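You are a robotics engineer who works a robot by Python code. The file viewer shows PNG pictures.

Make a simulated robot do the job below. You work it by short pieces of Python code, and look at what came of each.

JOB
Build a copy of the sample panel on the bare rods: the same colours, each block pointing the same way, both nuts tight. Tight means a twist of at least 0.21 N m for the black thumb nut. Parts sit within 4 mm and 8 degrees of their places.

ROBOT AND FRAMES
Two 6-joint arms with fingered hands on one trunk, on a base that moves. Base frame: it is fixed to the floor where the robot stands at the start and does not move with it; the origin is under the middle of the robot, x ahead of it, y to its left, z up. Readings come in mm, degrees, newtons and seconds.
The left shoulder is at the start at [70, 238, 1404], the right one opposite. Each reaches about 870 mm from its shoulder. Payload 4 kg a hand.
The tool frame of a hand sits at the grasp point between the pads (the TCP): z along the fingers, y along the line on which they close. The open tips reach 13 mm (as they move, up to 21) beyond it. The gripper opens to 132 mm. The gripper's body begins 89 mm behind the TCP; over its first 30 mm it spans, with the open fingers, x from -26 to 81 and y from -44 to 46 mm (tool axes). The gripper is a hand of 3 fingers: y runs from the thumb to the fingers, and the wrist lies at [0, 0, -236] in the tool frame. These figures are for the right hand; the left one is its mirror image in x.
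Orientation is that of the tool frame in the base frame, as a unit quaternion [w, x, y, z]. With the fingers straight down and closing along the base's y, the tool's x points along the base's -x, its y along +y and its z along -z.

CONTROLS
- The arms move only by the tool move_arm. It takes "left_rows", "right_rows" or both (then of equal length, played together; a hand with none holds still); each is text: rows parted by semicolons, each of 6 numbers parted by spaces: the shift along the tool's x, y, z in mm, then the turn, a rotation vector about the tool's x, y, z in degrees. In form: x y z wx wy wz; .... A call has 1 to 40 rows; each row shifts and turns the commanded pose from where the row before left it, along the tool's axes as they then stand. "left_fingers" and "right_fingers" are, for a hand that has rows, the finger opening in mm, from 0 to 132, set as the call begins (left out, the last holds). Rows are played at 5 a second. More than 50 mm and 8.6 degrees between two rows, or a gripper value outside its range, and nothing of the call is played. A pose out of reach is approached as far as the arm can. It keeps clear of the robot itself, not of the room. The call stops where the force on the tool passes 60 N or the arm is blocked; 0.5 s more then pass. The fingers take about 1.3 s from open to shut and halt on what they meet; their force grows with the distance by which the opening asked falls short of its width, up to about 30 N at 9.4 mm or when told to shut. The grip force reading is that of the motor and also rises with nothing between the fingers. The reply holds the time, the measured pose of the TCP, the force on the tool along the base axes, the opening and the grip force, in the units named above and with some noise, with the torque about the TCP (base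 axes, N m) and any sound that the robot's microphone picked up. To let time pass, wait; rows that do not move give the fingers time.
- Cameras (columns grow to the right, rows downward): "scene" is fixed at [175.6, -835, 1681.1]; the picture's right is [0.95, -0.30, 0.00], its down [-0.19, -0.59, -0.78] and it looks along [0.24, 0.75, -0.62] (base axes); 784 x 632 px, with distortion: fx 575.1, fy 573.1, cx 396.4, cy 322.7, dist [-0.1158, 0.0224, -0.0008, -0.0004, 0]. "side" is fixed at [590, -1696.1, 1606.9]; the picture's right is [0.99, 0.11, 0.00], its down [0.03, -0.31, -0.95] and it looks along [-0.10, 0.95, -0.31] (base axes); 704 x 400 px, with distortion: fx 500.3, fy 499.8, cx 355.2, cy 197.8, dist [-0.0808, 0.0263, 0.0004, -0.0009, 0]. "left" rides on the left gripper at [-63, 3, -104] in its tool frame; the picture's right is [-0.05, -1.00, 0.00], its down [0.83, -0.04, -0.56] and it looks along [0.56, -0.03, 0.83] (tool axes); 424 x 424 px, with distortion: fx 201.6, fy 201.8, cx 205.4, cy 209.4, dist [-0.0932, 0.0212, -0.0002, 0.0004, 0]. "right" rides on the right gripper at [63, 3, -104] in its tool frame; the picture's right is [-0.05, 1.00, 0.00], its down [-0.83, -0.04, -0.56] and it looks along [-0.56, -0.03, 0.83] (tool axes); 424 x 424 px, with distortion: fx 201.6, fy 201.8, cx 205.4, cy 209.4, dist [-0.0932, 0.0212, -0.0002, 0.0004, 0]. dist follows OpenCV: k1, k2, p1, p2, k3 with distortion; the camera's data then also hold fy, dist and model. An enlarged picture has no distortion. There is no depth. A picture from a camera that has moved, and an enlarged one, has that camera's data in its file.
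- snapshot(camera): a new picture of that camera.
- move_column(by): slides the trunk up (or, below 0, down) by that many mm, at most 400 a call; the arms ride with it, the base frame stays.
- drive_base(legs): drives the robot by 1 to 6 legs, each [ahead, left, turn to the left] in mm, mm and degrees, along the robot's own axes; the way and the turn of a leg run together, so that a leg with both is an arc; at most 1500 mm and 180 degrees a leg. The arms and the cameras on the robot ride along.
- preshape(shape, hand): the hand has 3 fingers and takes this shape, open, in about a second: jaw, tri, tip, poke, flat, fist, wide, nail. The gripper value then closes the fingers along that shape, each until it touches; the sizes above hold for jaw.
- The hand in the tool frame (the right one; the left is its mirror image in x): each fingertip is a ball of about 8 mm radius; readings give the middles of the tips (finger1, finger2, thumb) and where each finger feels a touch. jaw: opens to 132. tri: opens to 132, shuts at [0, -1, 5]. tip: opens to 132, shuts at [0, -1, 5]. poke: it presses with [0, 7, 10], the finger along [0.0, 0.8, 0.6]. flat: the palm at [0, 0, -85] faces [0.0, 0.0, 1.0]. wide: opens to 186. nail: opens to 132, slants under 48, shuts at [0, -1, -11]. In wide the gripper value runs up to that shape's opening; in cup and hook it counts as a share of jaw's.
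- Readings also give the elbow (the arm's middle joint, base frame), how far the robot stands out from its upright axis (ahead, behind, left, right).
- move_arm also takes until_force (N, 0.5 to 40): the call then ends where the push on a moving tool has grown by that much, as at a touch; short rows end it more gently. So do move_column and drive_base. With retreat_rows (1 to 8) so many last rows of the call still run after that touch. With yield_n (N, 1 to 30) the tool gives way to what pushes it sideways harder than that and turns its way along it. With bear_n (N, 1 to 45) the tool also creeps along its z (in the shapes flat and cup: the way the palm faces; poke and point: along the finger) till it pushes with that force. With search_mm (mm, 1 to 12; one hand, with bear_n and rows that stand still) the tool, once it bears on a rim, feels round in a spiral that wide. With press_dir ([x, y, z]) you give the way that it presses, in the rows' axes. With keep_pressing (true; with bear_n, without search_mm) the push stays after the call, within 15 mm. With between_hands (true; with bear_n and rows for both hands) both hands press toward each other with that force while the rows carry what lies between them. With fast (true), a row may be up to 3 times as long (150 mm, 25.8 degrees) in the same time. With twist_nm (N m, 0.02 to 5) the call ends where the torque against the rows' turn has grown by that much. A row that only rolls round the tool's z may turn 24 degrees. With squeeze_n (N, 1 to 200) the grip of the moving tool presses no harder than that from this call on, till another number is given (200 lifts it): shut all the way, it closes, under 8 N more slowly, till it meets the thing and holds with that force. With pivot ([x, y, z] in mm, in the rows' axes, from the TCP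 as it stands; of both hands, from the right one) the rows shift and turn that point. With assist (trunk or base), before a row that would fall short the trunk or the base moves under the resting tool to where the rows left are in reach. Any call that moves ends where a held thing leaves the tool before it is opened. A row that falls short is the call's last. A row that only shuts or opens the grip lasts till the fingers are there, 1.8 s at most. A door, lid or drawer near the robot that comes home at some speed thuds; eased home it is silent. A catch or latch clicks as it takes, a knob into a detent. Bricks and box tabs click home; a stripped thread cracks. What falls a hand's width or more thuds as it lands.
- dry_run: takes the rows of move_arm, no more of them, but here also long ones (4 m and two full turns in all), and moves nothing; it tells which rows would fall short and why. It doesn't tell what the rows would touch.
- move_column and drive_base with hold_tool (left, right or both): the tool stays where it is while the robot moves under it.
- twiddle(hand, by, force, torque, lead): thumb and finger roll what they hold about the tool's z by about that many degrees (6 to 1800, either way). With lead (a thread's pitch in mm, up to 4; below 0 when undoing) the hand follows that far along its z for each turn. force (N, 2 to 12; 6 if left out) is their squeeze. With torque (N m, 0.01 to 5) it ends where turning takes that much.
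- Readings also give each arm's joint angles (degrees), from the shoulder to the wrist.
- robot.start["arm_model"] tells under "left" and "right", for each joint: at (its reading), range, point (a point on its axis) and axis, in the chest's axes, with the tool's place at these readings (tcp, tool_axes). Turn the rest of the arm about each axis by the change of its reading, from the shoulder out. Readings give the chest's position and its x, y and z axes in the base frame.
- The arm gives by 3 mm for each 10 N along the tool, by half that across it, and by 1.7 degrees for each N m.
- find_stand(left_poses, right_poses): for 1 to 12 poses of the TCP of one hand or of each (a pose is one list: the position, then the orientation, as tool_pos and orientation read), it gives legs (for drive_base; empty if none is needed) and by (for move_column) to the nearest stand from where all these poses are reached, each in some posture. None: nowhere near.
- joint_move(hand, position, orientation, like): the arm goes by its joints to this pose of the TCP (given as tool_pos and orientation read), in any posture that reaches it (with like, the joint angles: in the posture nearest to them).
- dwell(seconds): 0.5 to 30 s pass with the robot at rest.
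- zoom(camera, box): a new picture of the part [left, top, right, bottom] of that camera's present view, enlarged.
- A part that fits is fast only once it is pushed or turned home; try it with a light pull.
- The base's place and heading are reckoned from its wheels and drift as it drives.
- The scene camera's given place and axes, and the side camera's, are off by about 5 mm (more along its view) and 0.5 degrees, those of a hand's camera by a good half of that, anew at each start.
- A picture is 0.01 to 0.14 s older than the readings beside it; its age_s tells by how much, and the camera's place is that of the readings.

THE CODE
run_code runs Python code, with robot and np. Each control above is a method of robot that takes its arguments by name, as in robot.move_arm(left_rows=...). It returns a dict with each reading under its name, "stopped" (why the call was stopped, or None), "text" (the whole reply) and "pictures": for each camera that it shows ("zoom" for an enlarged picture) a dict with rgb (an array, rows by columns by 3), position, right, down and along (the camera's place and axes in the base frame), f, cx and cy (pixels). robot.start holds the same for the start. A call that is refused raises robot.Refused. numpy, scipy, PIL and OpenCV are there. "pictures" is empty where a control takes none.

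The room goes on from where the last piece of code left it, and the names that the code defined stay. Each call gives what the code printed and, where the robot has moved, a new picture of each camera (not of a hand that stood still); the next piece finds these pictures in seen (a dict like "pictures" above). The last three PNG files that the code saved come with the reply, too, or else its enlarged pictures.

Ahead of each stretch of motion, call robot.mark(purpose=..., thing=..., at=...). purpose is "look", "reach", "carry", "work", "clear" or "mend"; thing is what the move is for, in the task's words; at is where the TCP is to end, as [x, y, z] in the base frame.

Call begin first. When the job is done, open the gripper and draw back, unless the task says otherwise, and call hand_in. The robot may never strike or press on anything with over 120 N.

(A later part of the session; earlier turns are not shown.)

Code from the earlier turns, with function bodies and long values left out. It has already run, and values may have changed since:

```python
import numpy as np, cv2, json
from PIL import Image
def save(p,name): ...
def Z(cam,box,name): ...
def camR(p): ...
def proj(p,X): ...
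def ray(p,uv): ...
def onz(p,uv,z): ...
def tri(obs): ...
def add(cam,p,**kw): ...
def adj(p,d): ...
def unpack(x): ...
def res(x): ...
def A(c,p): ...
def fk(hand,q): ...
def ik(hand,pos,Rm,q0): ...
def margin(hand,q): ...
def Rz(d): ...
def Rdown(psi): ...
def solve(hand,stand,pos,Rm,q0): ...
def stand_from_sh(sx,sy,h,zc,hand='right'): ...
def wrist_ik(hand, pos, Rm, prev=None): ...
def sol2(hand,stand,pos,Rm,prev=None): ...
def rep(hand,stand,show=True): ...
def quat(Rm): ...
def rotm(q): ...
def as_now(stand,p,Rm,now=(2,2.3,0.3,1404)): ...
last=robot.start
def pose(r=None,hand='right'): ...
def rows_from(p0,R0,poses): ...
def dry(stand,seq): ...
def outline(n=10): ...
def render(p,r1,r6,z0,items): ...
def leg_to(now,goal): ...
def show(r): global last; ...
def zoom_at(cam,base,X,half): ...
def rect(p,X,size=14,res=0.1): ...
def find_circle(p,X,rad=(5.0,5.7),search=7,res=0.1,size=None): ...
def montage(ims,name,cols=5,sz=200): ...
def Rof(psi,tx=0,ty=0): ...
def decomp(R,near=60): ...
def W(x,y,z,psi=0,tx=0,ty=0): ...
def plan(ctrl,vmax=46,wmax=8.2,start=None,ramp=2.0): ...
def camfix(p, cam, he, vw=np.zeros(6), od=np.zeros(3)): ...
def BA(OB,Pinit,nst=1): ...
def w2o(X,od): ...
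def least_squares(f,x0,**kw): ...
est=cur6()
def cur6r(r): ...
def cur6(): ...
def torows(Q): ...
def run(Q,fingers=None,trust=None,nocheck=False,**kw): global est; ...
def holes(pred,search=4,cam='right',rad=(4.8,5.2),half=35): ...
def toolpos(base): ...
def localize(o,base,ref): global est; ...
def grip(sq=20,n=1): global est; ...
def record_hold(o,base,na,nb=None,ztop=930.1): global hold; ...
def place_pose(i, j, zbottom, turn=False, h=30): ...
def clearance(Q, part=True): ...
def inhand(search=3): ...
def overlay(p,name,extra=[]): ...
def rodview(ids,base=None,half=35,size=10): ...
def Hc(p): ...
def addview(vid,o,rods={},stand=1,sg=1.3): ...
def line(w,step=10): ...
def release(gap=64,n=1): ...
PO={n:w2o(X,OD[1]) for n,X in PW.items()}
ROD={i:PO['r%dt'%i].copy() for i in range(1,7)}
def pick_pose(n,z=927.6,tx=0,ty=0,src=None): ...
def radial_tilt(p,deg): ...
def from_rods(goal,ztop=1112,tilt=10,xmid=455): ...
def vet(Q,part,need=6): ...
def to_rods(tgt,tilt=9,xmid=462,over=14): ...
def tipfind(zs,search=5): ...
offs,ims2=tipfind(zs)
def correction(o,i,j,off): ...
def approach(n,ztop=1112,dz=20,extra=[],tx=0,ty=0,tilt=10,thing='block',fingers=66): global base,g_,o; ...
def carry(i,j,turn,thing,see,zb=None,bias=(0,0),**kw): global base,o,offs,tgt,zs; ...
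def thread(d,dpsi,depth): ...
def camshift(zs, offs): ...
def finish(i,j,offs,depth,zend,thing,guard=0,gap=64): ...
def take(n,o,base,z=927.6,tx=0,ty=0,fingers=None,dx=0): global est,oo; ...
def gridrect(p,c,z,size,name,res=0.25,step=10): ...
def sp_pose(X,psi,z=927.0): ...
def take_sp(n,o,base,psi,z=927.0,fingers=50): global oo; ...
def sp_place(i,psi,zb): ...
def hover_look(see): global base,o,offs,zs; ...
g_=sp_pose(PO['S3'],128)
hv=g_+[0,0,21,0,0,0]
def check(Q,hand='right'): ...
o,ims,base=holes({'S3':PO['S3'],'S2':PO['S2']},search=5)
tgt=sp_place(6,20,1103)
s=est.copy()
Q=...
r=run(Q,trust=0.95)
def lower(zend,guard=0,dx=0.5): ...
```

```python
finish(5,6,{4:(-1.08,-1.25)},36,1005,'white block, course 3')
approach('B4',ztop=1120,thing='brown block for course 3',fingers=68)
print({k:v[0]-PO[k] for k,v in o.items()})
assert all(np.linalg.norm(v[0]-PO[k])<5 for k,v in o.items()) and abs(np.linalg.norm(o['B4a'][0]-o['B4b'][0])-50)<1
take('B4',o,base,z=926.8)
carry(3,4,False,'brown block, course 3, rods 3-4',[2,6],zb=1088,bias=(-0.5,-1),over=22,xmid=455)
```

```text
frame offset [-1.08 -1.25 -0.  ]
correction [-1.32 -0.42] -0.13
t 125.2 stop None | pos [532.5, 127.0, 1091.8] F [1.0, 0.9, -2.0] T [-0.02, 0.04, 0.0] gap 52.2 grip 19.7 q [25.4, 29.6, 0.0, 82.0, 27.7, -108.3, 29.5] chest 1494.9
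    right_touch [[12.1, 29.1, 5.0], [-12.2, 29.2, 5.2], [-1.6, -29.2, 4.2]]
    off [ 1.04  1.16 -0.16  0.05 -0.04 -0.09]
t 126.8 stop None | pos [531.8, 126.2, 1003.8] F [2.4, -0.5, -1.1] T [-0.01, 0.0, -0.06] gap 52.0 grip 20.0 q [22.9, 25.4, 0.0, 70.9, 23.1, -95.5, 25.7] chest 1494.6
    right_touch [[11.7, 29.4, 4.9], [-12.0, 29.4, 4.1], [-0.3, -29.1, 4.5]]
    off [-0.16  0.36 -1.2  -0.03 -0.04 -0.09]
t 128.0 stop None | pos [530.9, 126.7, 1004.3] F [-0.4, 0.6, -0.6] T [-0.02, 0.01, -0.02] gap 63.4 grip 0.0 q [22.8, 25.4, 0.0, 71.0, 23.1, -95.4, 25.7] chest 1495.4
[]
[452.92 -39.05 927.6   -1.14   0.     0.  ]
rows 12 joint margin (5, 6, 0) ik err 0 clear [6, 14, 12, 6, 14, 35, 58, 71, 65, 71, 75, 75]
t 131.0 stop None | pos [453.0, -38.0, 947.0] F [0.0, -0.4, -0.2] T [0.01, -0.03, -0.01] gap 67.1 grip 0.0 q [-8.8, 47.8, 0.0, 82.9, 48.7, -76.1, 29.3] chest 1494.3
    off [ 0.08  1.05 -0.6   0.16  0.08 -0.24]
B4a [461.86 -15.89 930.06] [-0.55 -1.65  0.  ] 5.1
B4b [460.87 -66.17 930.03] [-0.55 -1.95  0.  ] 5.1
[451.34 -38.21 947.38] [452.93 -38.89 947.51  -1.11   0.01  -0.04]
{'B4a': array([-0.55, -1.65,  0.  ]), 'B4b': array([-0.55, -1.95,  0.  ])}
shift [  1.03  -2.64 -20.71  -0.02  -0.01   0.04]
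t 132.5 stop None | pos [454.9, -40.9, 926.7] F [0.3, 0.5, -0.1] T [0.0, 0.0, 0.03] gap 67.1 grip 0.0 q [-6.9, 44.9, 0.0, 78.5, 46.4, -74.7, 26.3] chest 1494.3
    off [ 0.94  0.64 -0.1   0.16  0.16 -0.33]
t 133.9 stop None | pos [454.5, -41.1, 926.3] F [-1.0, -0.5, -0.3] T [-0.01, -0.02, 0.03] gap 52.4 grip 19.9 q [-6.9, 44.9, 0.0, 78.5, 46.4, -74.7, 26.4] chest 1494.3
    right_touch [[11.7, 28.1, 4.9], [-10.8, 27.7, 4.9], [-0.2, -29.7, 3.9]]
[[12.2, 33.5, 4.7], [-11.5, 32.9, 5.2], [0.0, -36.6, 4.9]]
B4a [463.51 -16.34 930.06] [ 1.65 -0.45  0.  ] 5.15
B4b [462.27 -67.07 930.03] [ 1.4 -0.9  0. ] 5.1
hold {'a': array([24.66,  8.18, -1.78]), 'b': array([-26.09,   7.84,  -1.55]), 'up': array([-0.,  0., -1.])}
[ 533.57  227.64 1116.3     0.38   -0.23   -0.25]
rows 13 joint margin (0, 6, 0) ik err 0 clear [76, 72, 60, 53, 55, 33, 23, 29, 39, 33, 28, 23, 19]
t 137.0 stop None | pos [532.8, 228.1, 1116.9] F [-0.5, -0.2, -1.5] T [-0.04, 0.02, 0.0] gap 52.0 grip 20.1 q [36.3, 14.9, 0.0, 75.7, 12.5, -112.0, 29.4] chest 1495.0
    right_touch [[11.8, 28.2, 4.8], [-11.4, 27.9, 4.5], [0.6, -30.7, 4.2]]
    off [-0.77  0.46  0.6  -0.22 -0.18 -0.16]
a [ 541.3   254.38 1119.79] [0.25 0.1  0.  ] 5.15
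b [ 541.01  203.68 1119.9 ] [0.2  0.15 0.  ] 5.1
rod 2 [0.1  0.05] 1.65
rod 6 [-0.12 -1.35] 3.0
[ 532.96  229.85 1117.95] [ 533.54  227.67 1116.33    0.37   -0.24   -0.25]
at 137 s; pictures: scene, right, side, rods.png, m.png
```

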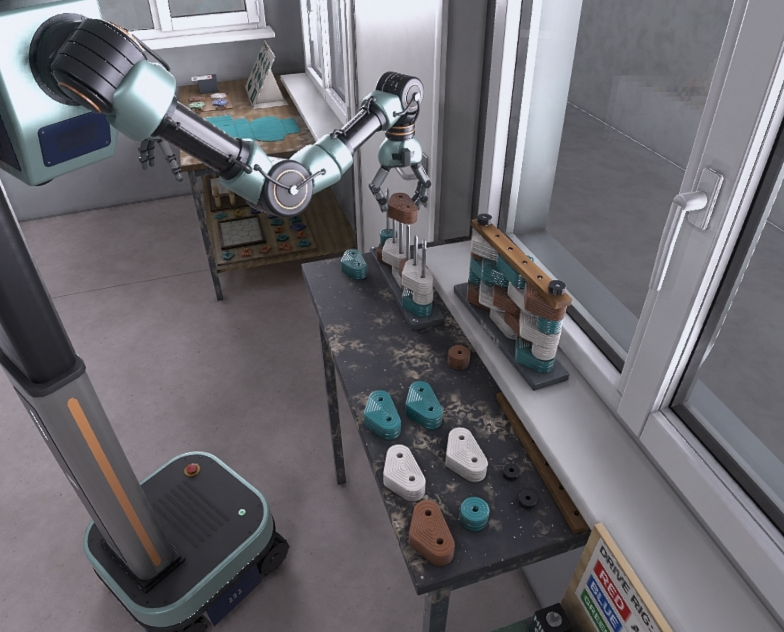

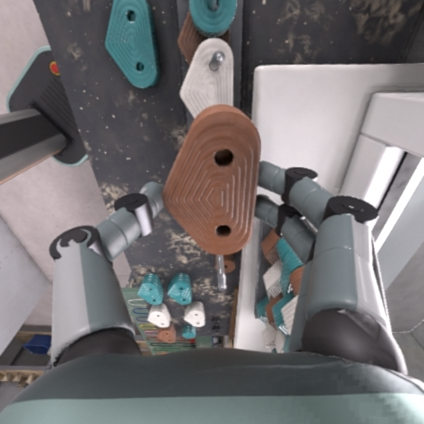

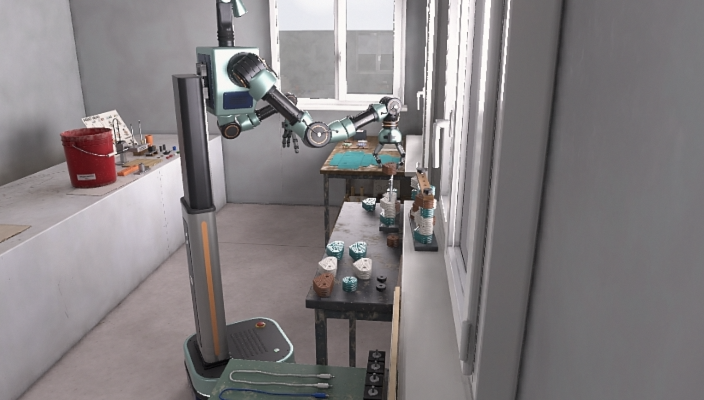

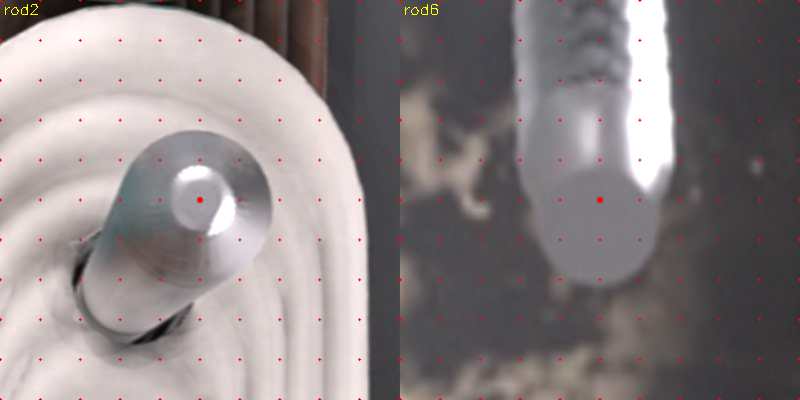

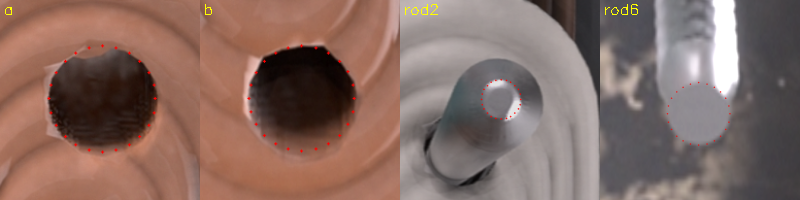

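```python
def correction(o,i,j,off):
    c=np.mean([v[0] for v in o.values()],0); dpsi=0
    if 'b' in o:
        u=o['a'][0]-o['b'][0]; v=ROD[1]-ROD[6]; cam=np.array(o['a'][1]['position'])
        k=1+0.7*(50/np.linalg.norm(u)-1); c=cam+(c-cam)*k
        dpsi=(np.degrees(np.arctan2(v[1],v[0])-np.arctan2(u[1],u[0]))+90)%180-90
    d=(ROD[i]+ROD[j])[:2]/2+off-c[:2]
    print('correction',d,round(dpsi,2)); return d,dpsi
finish(3,4,{2:(0.1,0.05),6:(-0.12,-1.35)},21,1006,'brown block, course 3')
approach('B1',ztop=1116,thing='teal block for course 3',fingers=68)
for zc in (1494,1470,1460):
    stn=(last['chest position'][0],last['chest position'][1],33.7,zc)
    print(zc,[(n,sol2('right',stn,p,Rdown(psi))[1].round(0)[[1,3,5]]) for n,p,psi in [('hi',[551,328,1135],180),('mid',[480,328,1125],140),('lo',[551,328,1005],180),('S2',[560,-61,927],100),('r1',[542,353,1035],140)]])
```

```text
frame offset [-0.02 -0.08  0.63]
correction [ 0.97 -1.73] 0.33
t 138.3 stop None | pos [535.4, 225.9, 1095.4] F [0.4, -0.9, -1.9] T [0.0, -0.02, 0.0] gap 52.0 grip 20.1 q [35.2, 14.8, 0.0, 73.4, 12.3, -108.8, 28.5] chest 1495.0
    right_touch [[12.3, 27.8, 4.9], [-10.6, 27.8, 5.2], [1.2, -30.1, 4.2]]
    off [ 0.89 -0.04  0.07 -0.05 -0.   -0.15]
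t 140.1 stop None | pos [536.1, 227.8, 1005.2] F [-0.2, -1.0, -0.5] T [-0.02, 0.01, -0.02] gap 52.0 grip 20.1 q [33.4, 12.8, 0.0, 60.4, 10.3, -94.0, 26.7] chest 1495.0
    right_touch [[11.8, 27.8, 5.1], [-11.3, 27.8, 5.2], [1.0, -30.2, 3.7]]
    off [ 1.09  1.86 -0.8  -0.05 -0.   -0.15]
t 141.2 stop None | pos [535.9, 228.2, 1005.2] F [-0.1, -0.1, 0.3] T [-0.05, 0.0, 0.02] gap 63.5 grip 0.1 q [33.3, 12.8, 0.0, 60.5, 10.3, -94.0, 26.7] chest 1495.0
[]
[444.68 334.89 927.6   -0.18   0.     0.  ]
rows 11 joint margin (3, 6, 0) ik err 0 clear [17, 17, 16, 21, 26, 31, 28, 27, 29, 29, 29]
t 144.3 stop None | pos [445.0, 336.7, 948.5] F [0.8, 0.3, -0.2] T [-0.02, 0.03, 0.0] gap 67.7 grip 0.0 q [29.5, -2.9, 0.0, 57.8, -2.6, -87.3, 35.5] chest 1493.1
    off [ 0.32  1.81  0.9   0.02 -0.08  0.08]
B1a [454.21 358.51 930.04] [ 0.45 -1.35  0.  ] 5.1
B1b [454.25 308.16 930.08] [ 0.65 -1.7   0.  ] 5.1
[446.68 336.99 949.31] [444.73 335.16 947.74  -0.18  -0.01   0.01]
1494 [('hi', array([   4.,   52., -105.])), ('mid', array([   0.,   75., -114.])), ('lo', array([  4.,  20., -77.])), ('S2', array([ 39.,  38., -73.])), ('r1', array([  1.,  30., -84.]))]
1470 [('hi', array([   4.,   55., -108.])), ('mid', array([   0.,   77., -117.])), ('lo', array([  4.,  32., -85.])), ('S2', array([ 41.,  46., -77.])), ('r1', array([  1.,  37., -90.]))]
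1460 [('hi', array([   4.,   55., -109.])), ('mid', array([   0.,   78., -118.])), ('lo', array([  4.,  36., -87.])), ('S2', array([ 42.,  49., -79.])), ('r1', array([  1.,  39., -92.]))]
at 144 s; pictures: scene, right, side, m.png
```

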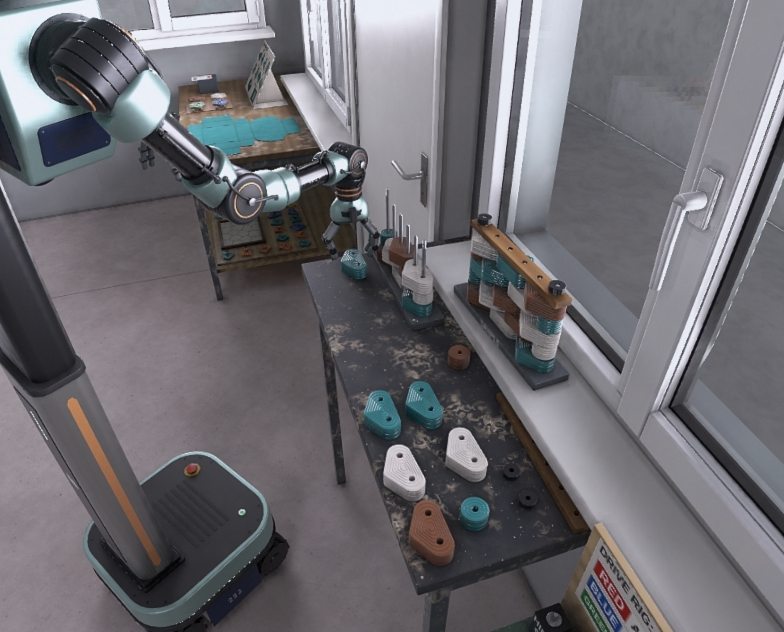

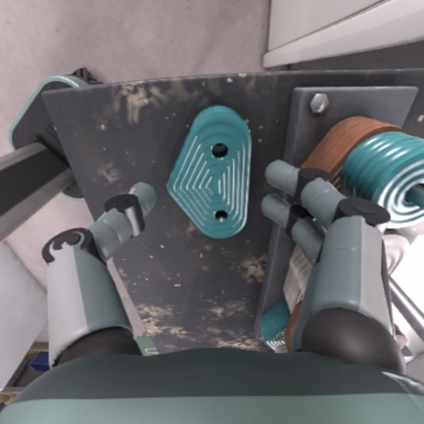

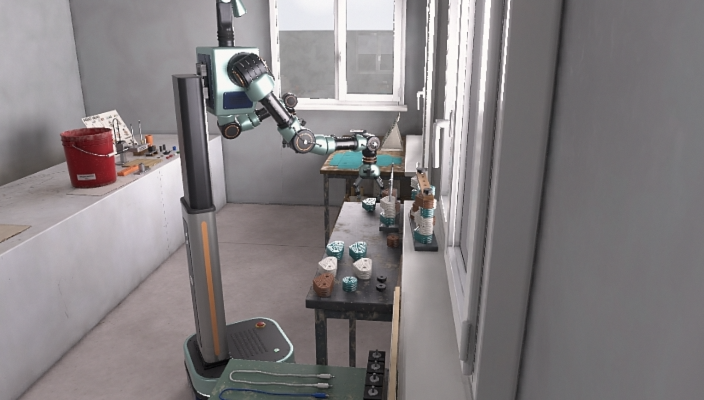

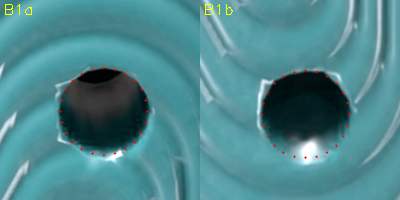

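```python
def take(n,o,base,z=926.8,tx=0,ty=0,fingers=None,dx=0,dy=0):
    global est,oo
    gp=pick_pose(n,z,tx,ty,src={k:v[0] for k,v in o.items()}); w=gp.copy(); w[:2]=est[:2]+gp[:2]-toolpos(base)[:2]+[dx,dy]; print('shift',w-est)
    m=w.copy(); m[2]=est[2]-4
    r=run(plan([m,w],vmax=8,ramp=1),until_force=6,trust=0.95,fingers=fingers); assert not r['stopped']
    r=grip(); assert 48<r['right_finger_gap']<56
    oo,ims,b2=holes({k:o[k][0] for k in [n+'a',n+'b']},search=5); record_hold(oo,b2,n+'a',n+'b')
    # use the known hole pitch to settle the height in the hand; the block stood level
    cam=np.array([63,3,-104.]); k=1+0.6*(50/np.linalg.norm(hold['a']-hold['b'])-1)
    for e in 'ab': hold[e]=cam+(hold[e]-cam)*k
    print(hold)
est[2]+=0.8
take('B1',o,base,fingers=62,dy=-1.5)
carry(1,2,True,'teal block, course 3, rods 1-2',[3,4],bias=(-1.5,-1),over=10,xmid=440)
```

```text
shift [ -1.45  -5.16 -21.74   0.23   0.01  -0.01]
t 145.8 stop None | pos [445.0, 329.8, 926.9] F [0.2, 0.3, 0.6] T [-0.02, 0.01, 0.0] gap 61.9 grip 0.0 q [29.4, -2.3, 0.0, 53.9, -2.1, -83.3, 35.3] chest 1493.1
    off [ 1.72 -0.2   0.1  -0.21 -0.08  0.08]
t 146.9 stop None | pos [444.6, 329.9, 926.6] F [0.0, -0.3, -0.9] T [-0.01, -0.06, 0.01] gap 52.1 grip 20.0 q [29.4, -2.3, 0.0, 53.9, -2.1, -83.3, 35.3] chest 1493.0
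    right_touch [[12.1, 28.9, 4.9], [-11.1, 28.4, 5.5], [1.9, -28.5, 4.3]]
[[11.8, 34.0, 4.6], [-11.3, 34.2, 4.8], [0.1, -35.2, 3.9]]
B1a [454.51 358.06 930.04] [ 0.3  -0.45  0.  ] 5.15
B1b [453.95 306.96 930.08] [-0.3 -1.2  0. ] 5.2
hold {'a': array([28.11,  9.05, -1.95]), 'b': array([-23.  ,   8.67,  -1.73]), 'up': array([-0.01, -0.  , -1.  ])}
{'a': array([28.56,  8.98, -3.28]), 'b': array([-21.88,   8.6 ,  -3.06]), 'up': array([-0.01, -0.  , -1.  ])}
[ 549.32  330.42 1129.57  180.42    0.3    -0.  ]
rows 25 joint margin (5, 6, 0) ik err 0 clear [31, 32, 35, 33, 33, 35, 39, 45, 49, 46, 44, 42, 39, 38, 35, 33, 31, 28, 26, 22, 19, 17, 16, 17, 17]
t 152.4 stop None | pos [550.7, 330.8, 1130.6] F [0.0, 0.4, -1.7] T [0.03, 0.0, 0.01] gap 52.2 grip 20.3 q [50.5, 4.2, 0.0, 54.6, 3.2, -104.7, -149.1] chest 1494.4
    right_touch [[12.0, 28.3, 4.9], [-10.5, 27.5, 4.9], [1.8, -29.8, 3.7]]
    off [ 1.38  0.38  1.03 -0.1   0.19  0.01]
a [ 539.62  301.78 1132.49] [ 0.05 -0.6   0.  ] 5.1
b [ 539.98  352.63 1132.86] [ 0.3 -0.2  0. ] 5.15
rod 3 [-1.2  -0.12] 1.7
rod 4 [-5.  5.] 1.5
[ 548.25  330.38 1129.14] [ 549.39  330.44 1129.62  180.42    0.31   -0.  ]
at 152 s; pictures: scene, right, side, rods.png, m.png
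```

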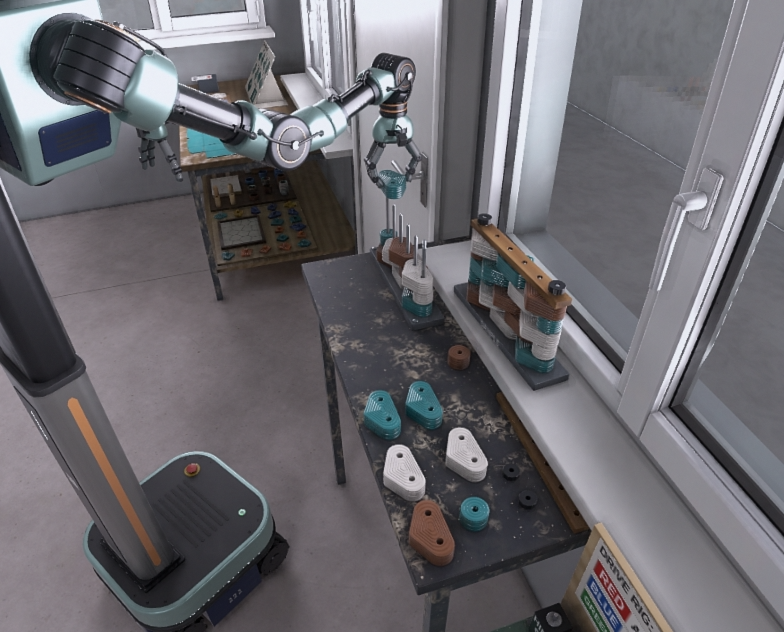

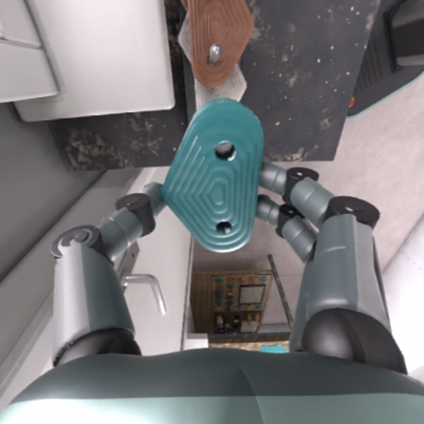

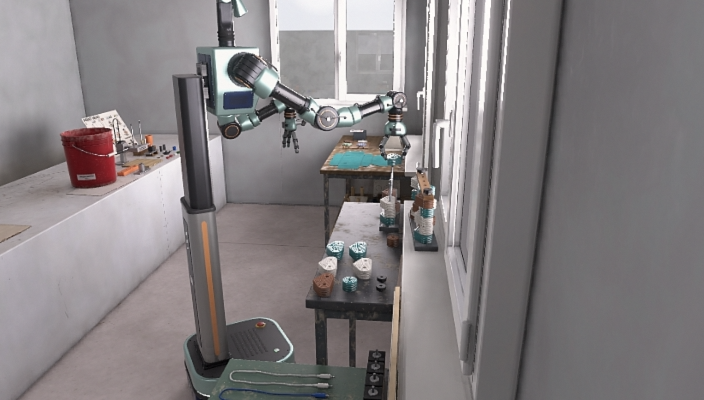

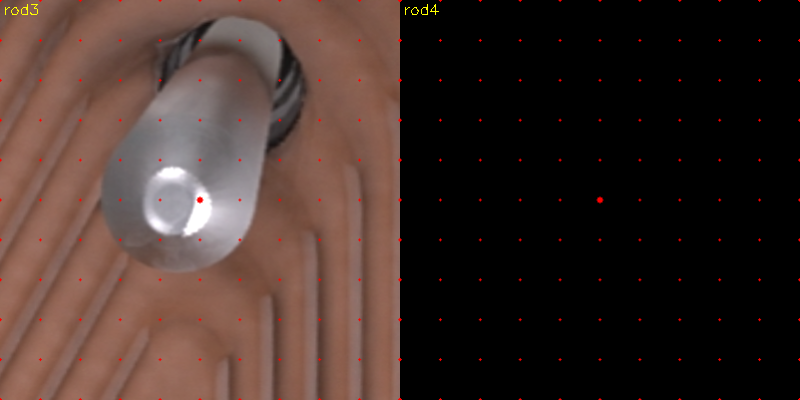

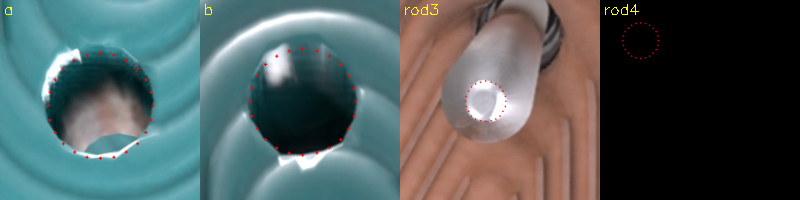

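```python
finish(1,2,{3:(-1.2,-0.12)},36,1006,'teal block, course 3')
g_=sp_pose(PO['S2'],100); hv=g_+[0,0,21,0,0,0]; s=est.copy()
Q=plan([np.r_[s[:2],1088,s[3:]],np.r_[s[0]-2,s[1]-3,1132,s[3]-2,0,0],W(535,220,1132,160,0,-2),W(530,60,1130,125,-1,-2),np.r_[g_[0]-10,g_[1],1065,g_[3]+3,0,0],np.r_[g_[:2],995,g_[3:]],hv],vmax=44); vet(Q,False); print(Q); print(check(Q))
print(robot.dry_run(right_rows=torows(np.r_[Q,[g_]]))['text'])
```

```text
frame offset [-1.2  -0.12  0.  ]
correction [0.96 1.36] 0.4
t 154.5 stop stopped in row 6 (right hand): the force on the tool changed by as much as was asked; the commanded pose now lies on the row's line, as far along as the tool got | pos [551.2, 332.6, 1103.5] F [0.0, -1.2, 1.3] T [0.02, 0.02, 0.01] gap 52.2 grip 20.0 q [50.5, 4.0, 0.0, 50.0, 3.0, -100.1, -149.7] chest 1494.3
    right_touch [[11.9, 28.8, 4.3], [-11.7, 28.2, 4.8], [1.9, -29.3, 4.0]]
    off [0.85 0.8  9.88 0.07 0.09 0.09]
Traceback (most recent call last):
  File "code55", line 1, in <module>
    finish(1,2,{3:(-1.2,-0.12)},36,1006,'teal block, course 3')
    ~~~~~~^^^^^^^^^^^^^^^^^^^^^^^^^^^^^^^^^^^^^^^^^^^^^^^^^^^^^
  File "code42", line 3, in finish
    r=thread(d,dp,depth); assert not r['stopped']
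                                 ^^^^^^^^^^^^^^^^
AssertionError
at 155 s; pictures: scene, right, side
```

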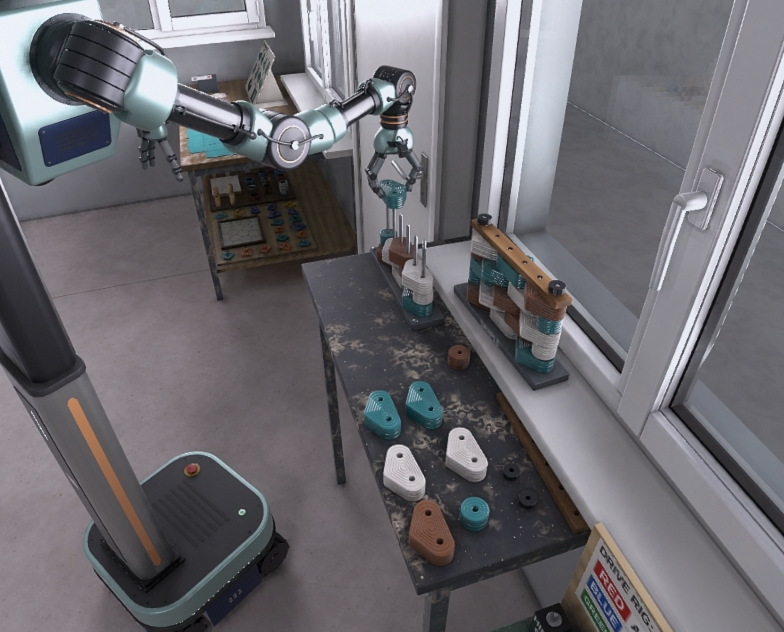

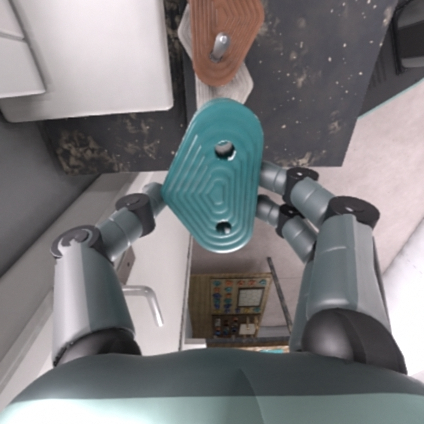

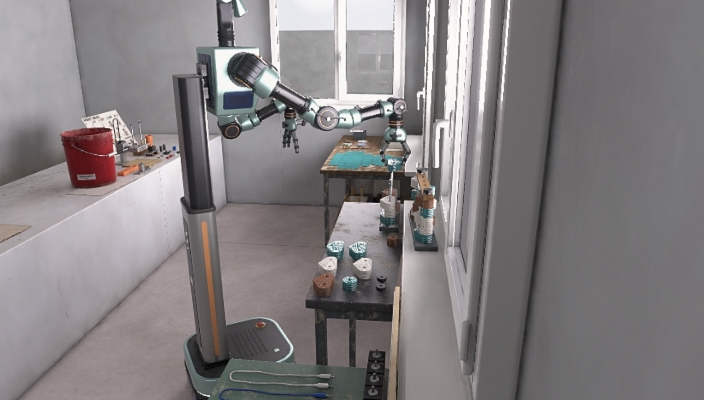

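```python
hover_look([3])
zb_=Z('right',[170,110,280,260],'z1.png')
zsc=Z('scene',[360,165,430,250],'z2.png')
montage([('a',rect(o['a'][1],o['a'][0],9,0.045)),('b',rect(o['b'][1],o['b'][0],9,0.045))],'m2.png',2,400)
```

```text
a [ 542.07  303.51 1107.2 ] [ 0.2 -0.9  0. ] 5.15
b [ 541.89  354.7  1107.43] [ 0.45 -0.15  0.  ] 5.1
rod 3 [-1.1  -0.28] 1.6
[ 550.37  332.97 1104.04] [ 551.2   332.6  1103.5   180.89    0.4     0.08]
at 155 s; pictures: z1.png, z2.png, m2.png
```

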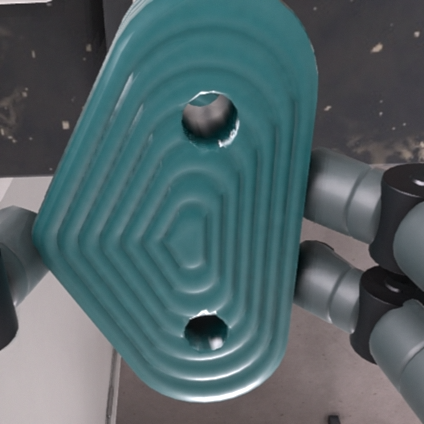

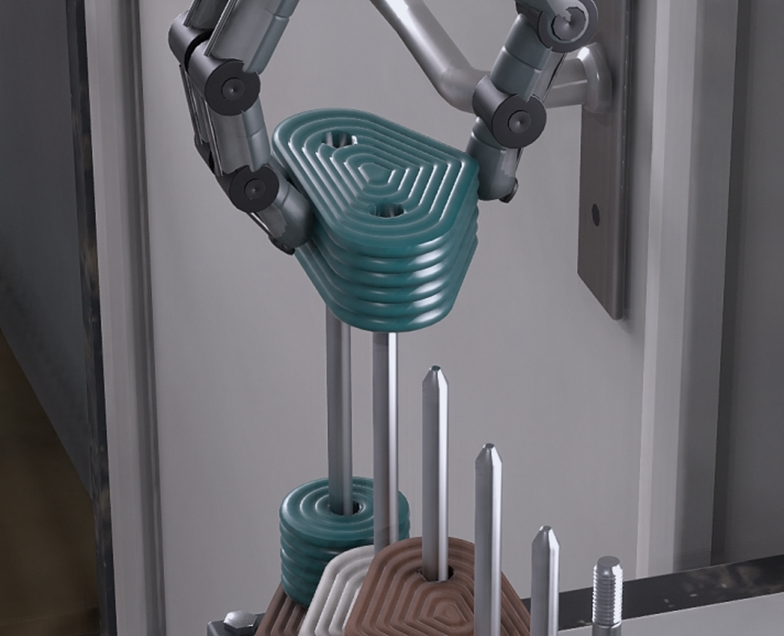

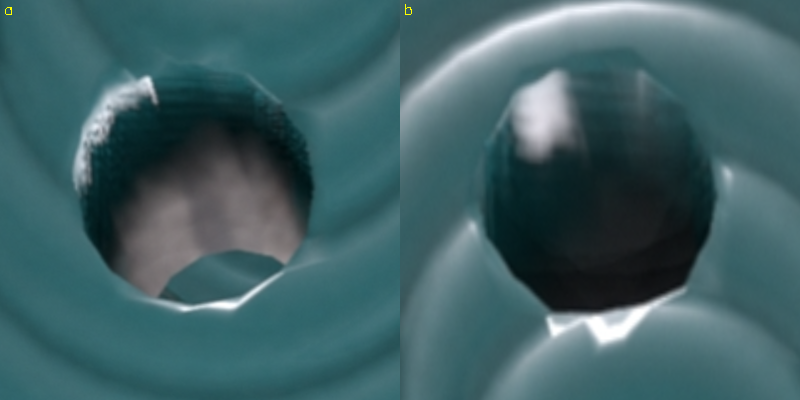

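```python
w=est.copy(); w[:3]+=[-0.9,-1.3,0.3]; w[3]-=0.1
Q=np.array([w,w-[0,0,5,0,0,0],w-[0,0,12,0,0,0]])
r=run(Q,until_force=6,trust=1); assert not r['stopped']
r=lower(1006.5,dx=0)
```

```text
t 155.8 stop stopped in row 3 (right hand): the force on the tool changed by as much as was asked; the commanded pose now lies on the row's line, as far along as the tool got | pos [552.3, 331.1, 1101.9] F [-0.1, 0.6, -1.5] T [0.04, -0.01, -0.02] gap 52.2 grip 19.7 q [50.1, 4.0, 0.0, 50.3, 3.0, -100.1, -149.7] chest 1493.9
    right_touch [[12.2, 28.6, 5.4], [-10.7, 28.0, 4.9], [2.3, -29.3, 4.1]]
    off [ 2.  -0.2 10.1  0.1  0.   0. ]
Traceback (most recent call last):
  File "code57", line 3, in <module>
    r=run(Q,until_force=6,trust=1); assert not r['stopped']
                                           ^^^^^^^^^^^^^^^^
AssertionError
at 156 s; pictures: scene, side
```

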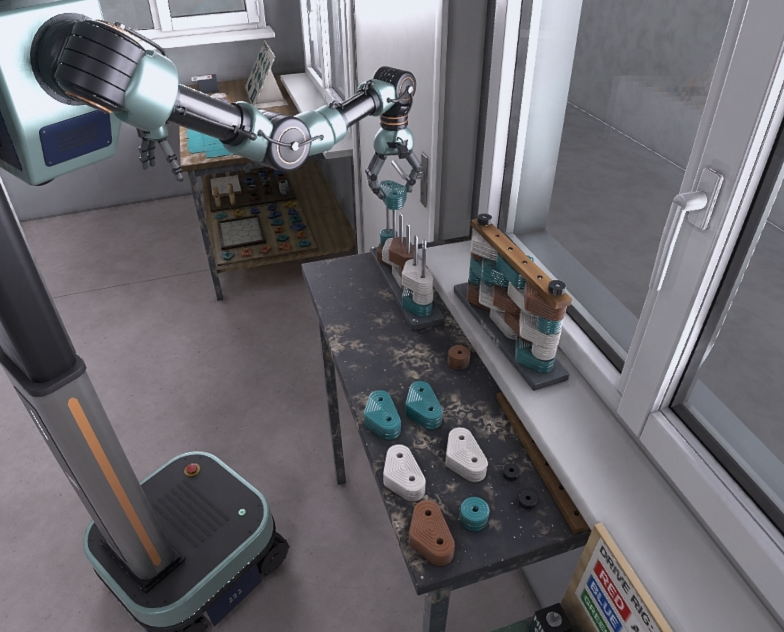

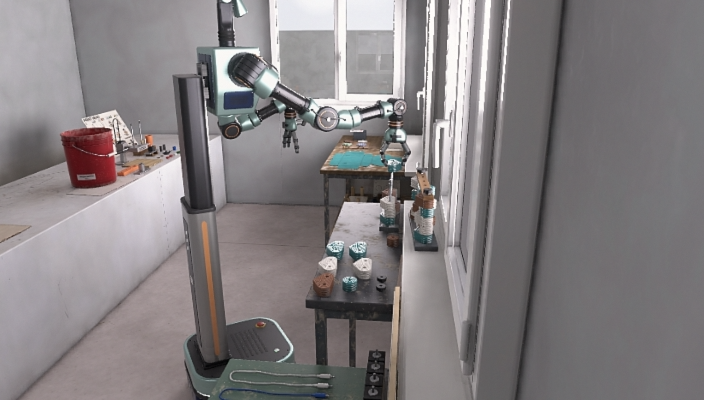

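```python
hover_look([3])
zsd=Z('side',[372,148,416,192],'z1.png'); print(zsd['f'],zsd['rgb'].shape)
a=zsd['rgb']; H_,W_=a.shape[:2]
Image.fromarray(a[40:360,200:520]).resize((960,960),Image.BICUBIC).save('z1.png')
zsc=Z('scene',[375,175,415,225],'z2.png'); print(zsc['f'])
zb_=Z('right',[150,90,290,260],'z3.png')
```

```text
a [ 541.84  303.37 1105.55] [ 0.15 -0.8   0.  ] 5.15
b [ 541.84  354.42 1105.85] [ 0.55 -0.2   0.  ] 5.15
rod 3 [-1.45 -0.32] 1.65
[ 550.27  332.57 1102.34] [ 552.3   331.1  1101.9   180.89    0.4     0.08]
4495.8 (397, 704, 3)
7176.0
at 156 s; pictures: z1.png, z2.png, z3.png
```

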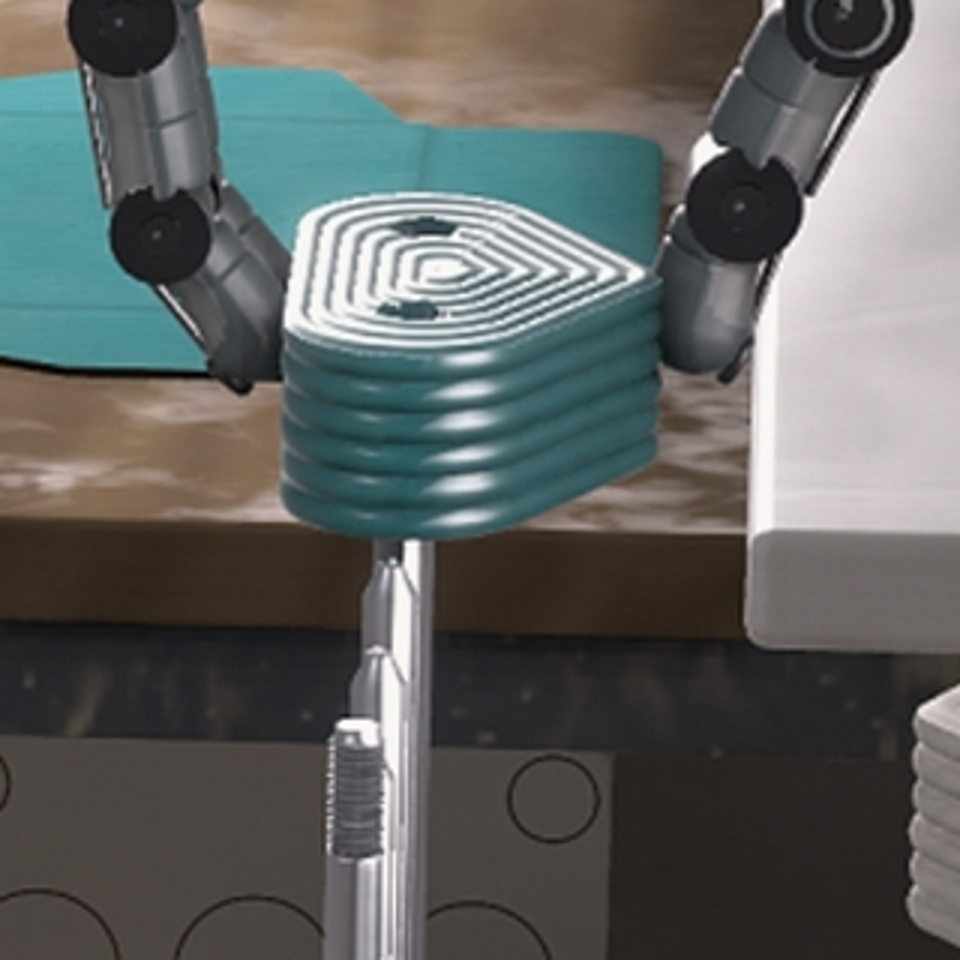

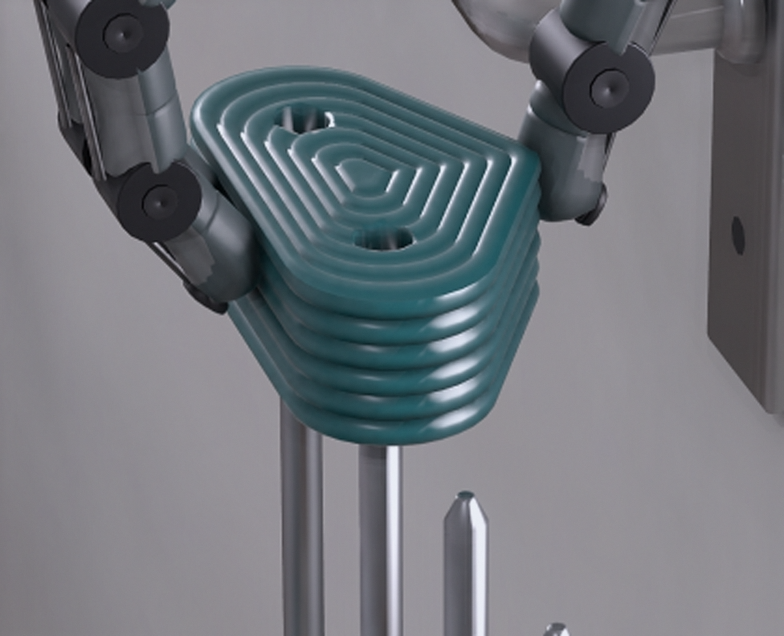

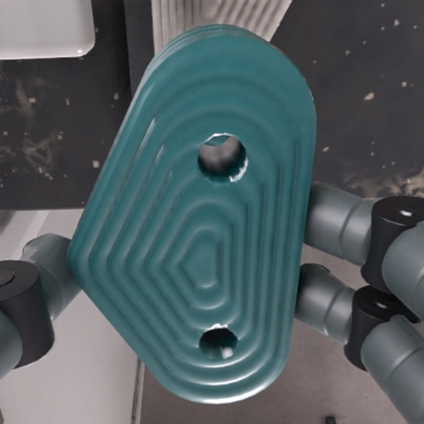

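```python
est[:3]=[551.3,332,1102.1]
w=est.copy(); w[:3]+=[-1.4,-1.5,1.0]
r=run(np.array([w]),trust=1)
hover_look([3])
d,dp=correction(o,1,2,offs[3])
```

```text
t 156.5 stop None | pos [549.7, 329.8, 1103.3] F [-0.3, 0.1, -2.1] T [0.0, -0.03, -0.03] gap 52.2 grip 19.7 q [49.4, 4.1, 0.0, 51.8, 3.1, -100.9, -149.6] chest 1494.1
    right_touch [[11.9, 28.6, 5.2], [-11.5, 28.1, 5.1], [2.4, -28.8, 4.0]]
    off [-0.2  -0.7   0.2  -0.16  0.   -0.  ]
a [ 540.18  301.81 1106.65] [ 0.1  -0.85  0.  ] 5.15
b [ 540.23  352.9  1106.99] [ 0.5 -0.2  0. ] 5.15
rod 3 [-0.83  0.7 ] 1.4
[ 548.27  330.97 1103.44] [ 549.9   330.5  1103.1   180.89    0.4     0.08]
correction [0.9  2.23] 0.06
at 157 s; pictures: scene, side, rods.png, m.png
```

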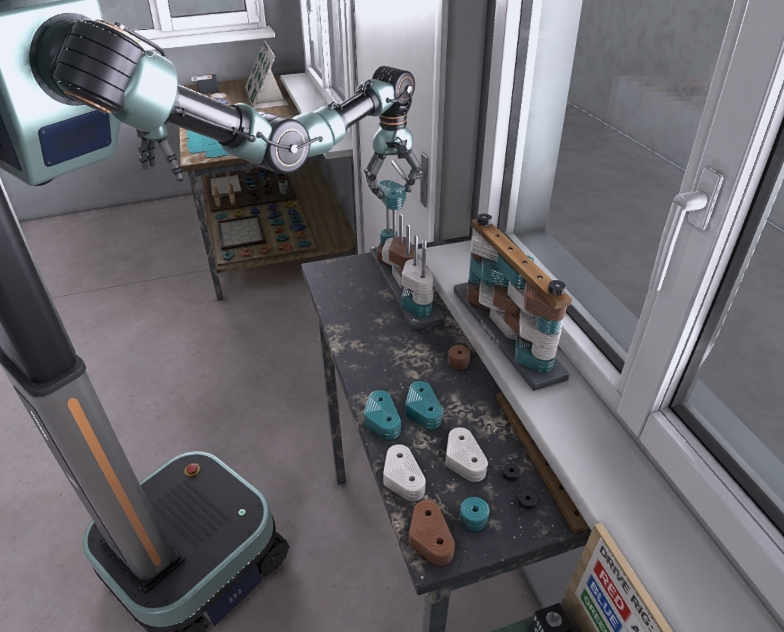

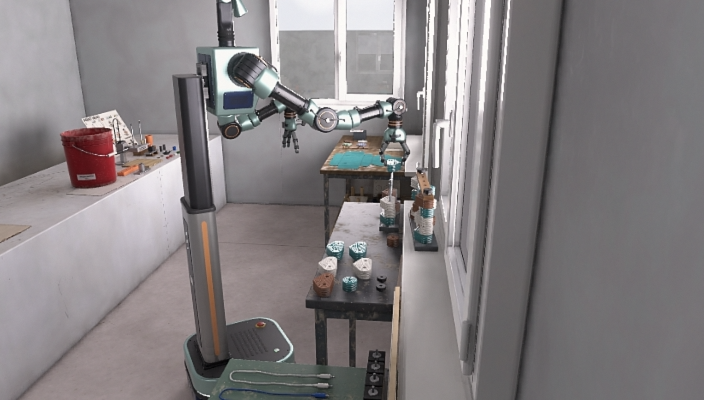

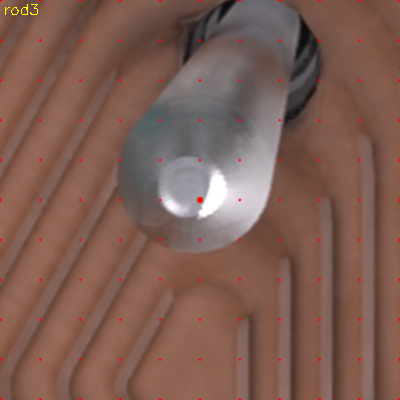

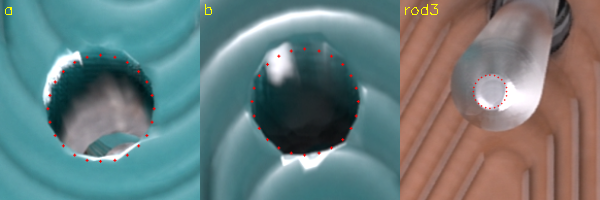

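```python
w=est.copy(); w[:3]+=[0.4,0.6,-1]
Q=np.array([w,w-[0,0,4,0,0,0],w-[0,0,9,0,0,0],w-[0,0,14,0,0,0]])
r=run(Q,until_force=7,trust=1); assert not r['stopped']
r=lower(1006.5,dx=0)
```

```text
t 157.8 stop None | pos [550.1, 330.9, 1087.3] F [-0.7, -0.2, -2.8] T [-0.01, -0.04, 0.0] gap 52.2 grip 20.4 q [49.4, 4.0, 0.0, 49.1, 3.0, -98.1, -149.8] chest 1494.1
    right_touch [[11.9, 28.6, 5.4], [-10.9, 28.2, 5.1], [1.4, -28.9, 4.0]]
    off [-0.2  -0.2  -0.8  -0.16  0.08 -0.08]
t 160.2 stop None | pos [550.5, 330.7, 1006.6] F [0.0, 0.3, -2.6] T [0.01, 0.01, 0.01] gap 51.8 grip 20.0 q [52.7, 3.6, 0.0, 28.2, 2.6, -80.5, -150.4] chest 1494.1
    right_touch [[12.4, 28.9, 4.6], [-11.0, 27.8, 4.6], [2.0, -29.6, 3.5]]
    off [ 0.2  -0.4   0.1  -0.16  0.16 -0.16]
at 160 s; pictures: scene, right, side
```

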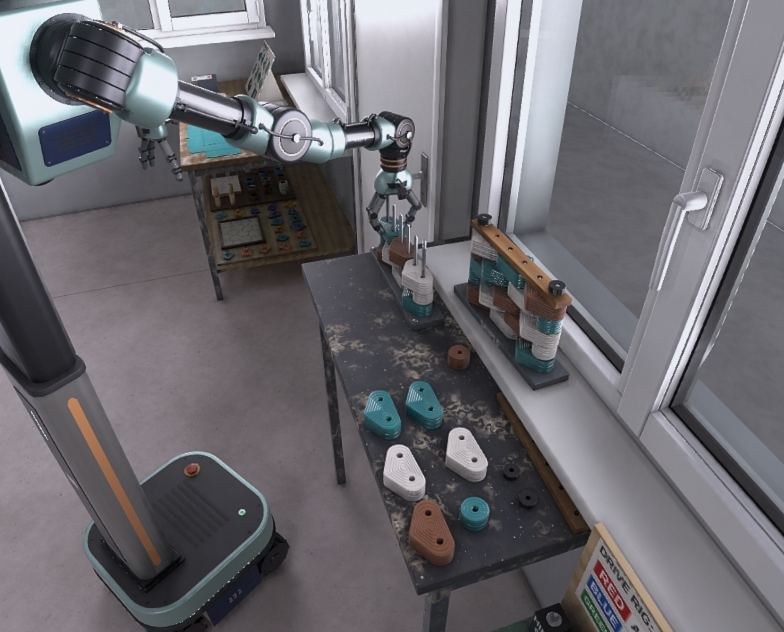

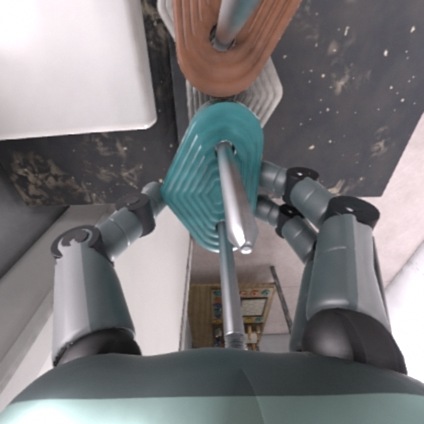

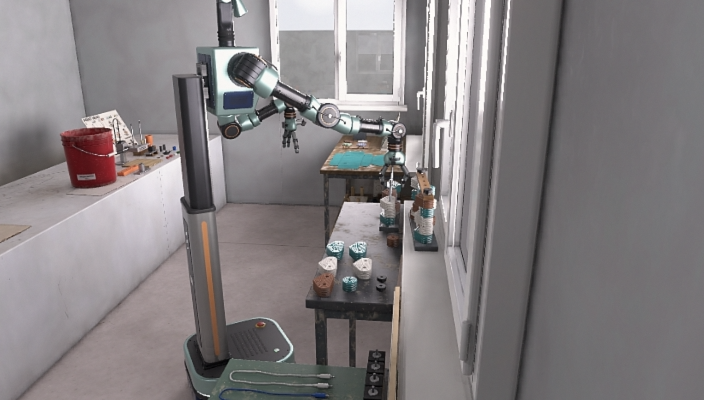

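```python
robot.mark(purpose='clear',thing='teal block, course 3',at=[550,331,1120]); r=release(64,2)
g_=sp_pose(PO['S2'],105); hv=g_+[0,0,21,0,0,0]; s=est.copy()
Q=plan([np.r_[s[:2],1088,s[3:]],np.r_[s[0]-2,s[1]-3,1132,s[3]-2,0,0],W(535,220,1130,160,0,-2),W(530,60,1132,128,-1,-2),np.r_[g_[0]-12,g_[1],1070,g_[3]+3,0,0],np.r_[g_[:2],995,g_[3:]],hv],vmax=44); vet(Q,False); print(Q)
robot.mark(purpose='reach',thing='brown spacer for rod 1',at=[float(v) for v in g_[:3]])
r=run(Q,fingers=53,trust=0.85)
o,ims,base=holes({'S2':PO['S2']},search=5); montage(ims,'m.png'); print(toolpos(base),est)
zsc=Z('side',[360,170,440,280],'z2.png')
```

```text
t 161.4 stop None | pos [550.9, 329.0, 1006.1] F [-0.2, -0.1, -0.2] T [-0.01, -0.01, 0.02] gap 63.8 grip 0.1 q [52.4, 3.6, 0.0, 28.6, 2.6, -80.7, -150.4] chest 1494.1
[]
rows 17 joint margin (1, 6, 0) ik err 0 clear [7, 16, 17, 34, 44, 43, 43, 30, 24, 16, 28, 50, 73, 89, 95, 96, 96]
[[ 550.29  331.08 1020.2   180.88    0.4     0.08]
 [ 550.18  330.81 1047.6   180.77    0.38    0.08]
 [ 549.51  328.24 1088.59  180.      0.3     0.02]
 [ 546.21  308.2  1122.03  175.74    0.09   -0.36]
 [ 541.35  268.38 1129.82  168.4    -0.01   -1.03]
 [ 537.57  227.47 1130.67  160.85   -0.11   -1.53]
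 [ 534.93  187.26 1130.67  153.2    -0.27   -1.81]
 [ 533.35  147.78 1130.06  145.54   -0.44   -1.91]
 [ 532.88  108.16 1127.59  137.89   -0.6    -1.87]
 [ 533.82   67.84 1121.64  130.27   -0.67   -1.68]
 [ 536.6    28.45 1110.39  123.16   -0.6    -1.32]
 [ 541.2    -8.14 1092.43  116.72   -0.42   -0.85]
 [ 547.4   -38.51 1065.73  111.19   -0.19   -0.38]
 [ 554.12  -55.94 1029.45  107.31   -0.05   -0.1 ]
 [ 558.77  -61.3   989.05  105.47   -0.     -0.01]
 [ 560.16  -61.89  961.7   105.05   -0.     -0.  ]
 [ 560.33  -61.91  948.    105.      0.      0.  ]]
t 165.4 stop None | pos [558.2, -64.9, 949.1] F [0.4, -0.1, 0.5] T [0.02, -0.02, -0.04] gap 52.8 grip 0.1 q [19.3, 41.8, 0.0, 48.5, 40.0, -77.1, -98.2] chest 1493.6
    off [-2.13 -2.99  1.1  -0.05 -0.33 -0.16]
S2 [560.76 -61.93 930.03] [ 0.6  -0.65  0.  ] 5.1
[557.47 -64.29 949.51] [560.01 -62.36 948.16 104.99  -0.05  -0.02]
at 165 s; pictures: scene, right, side, m.png, z2.png
```

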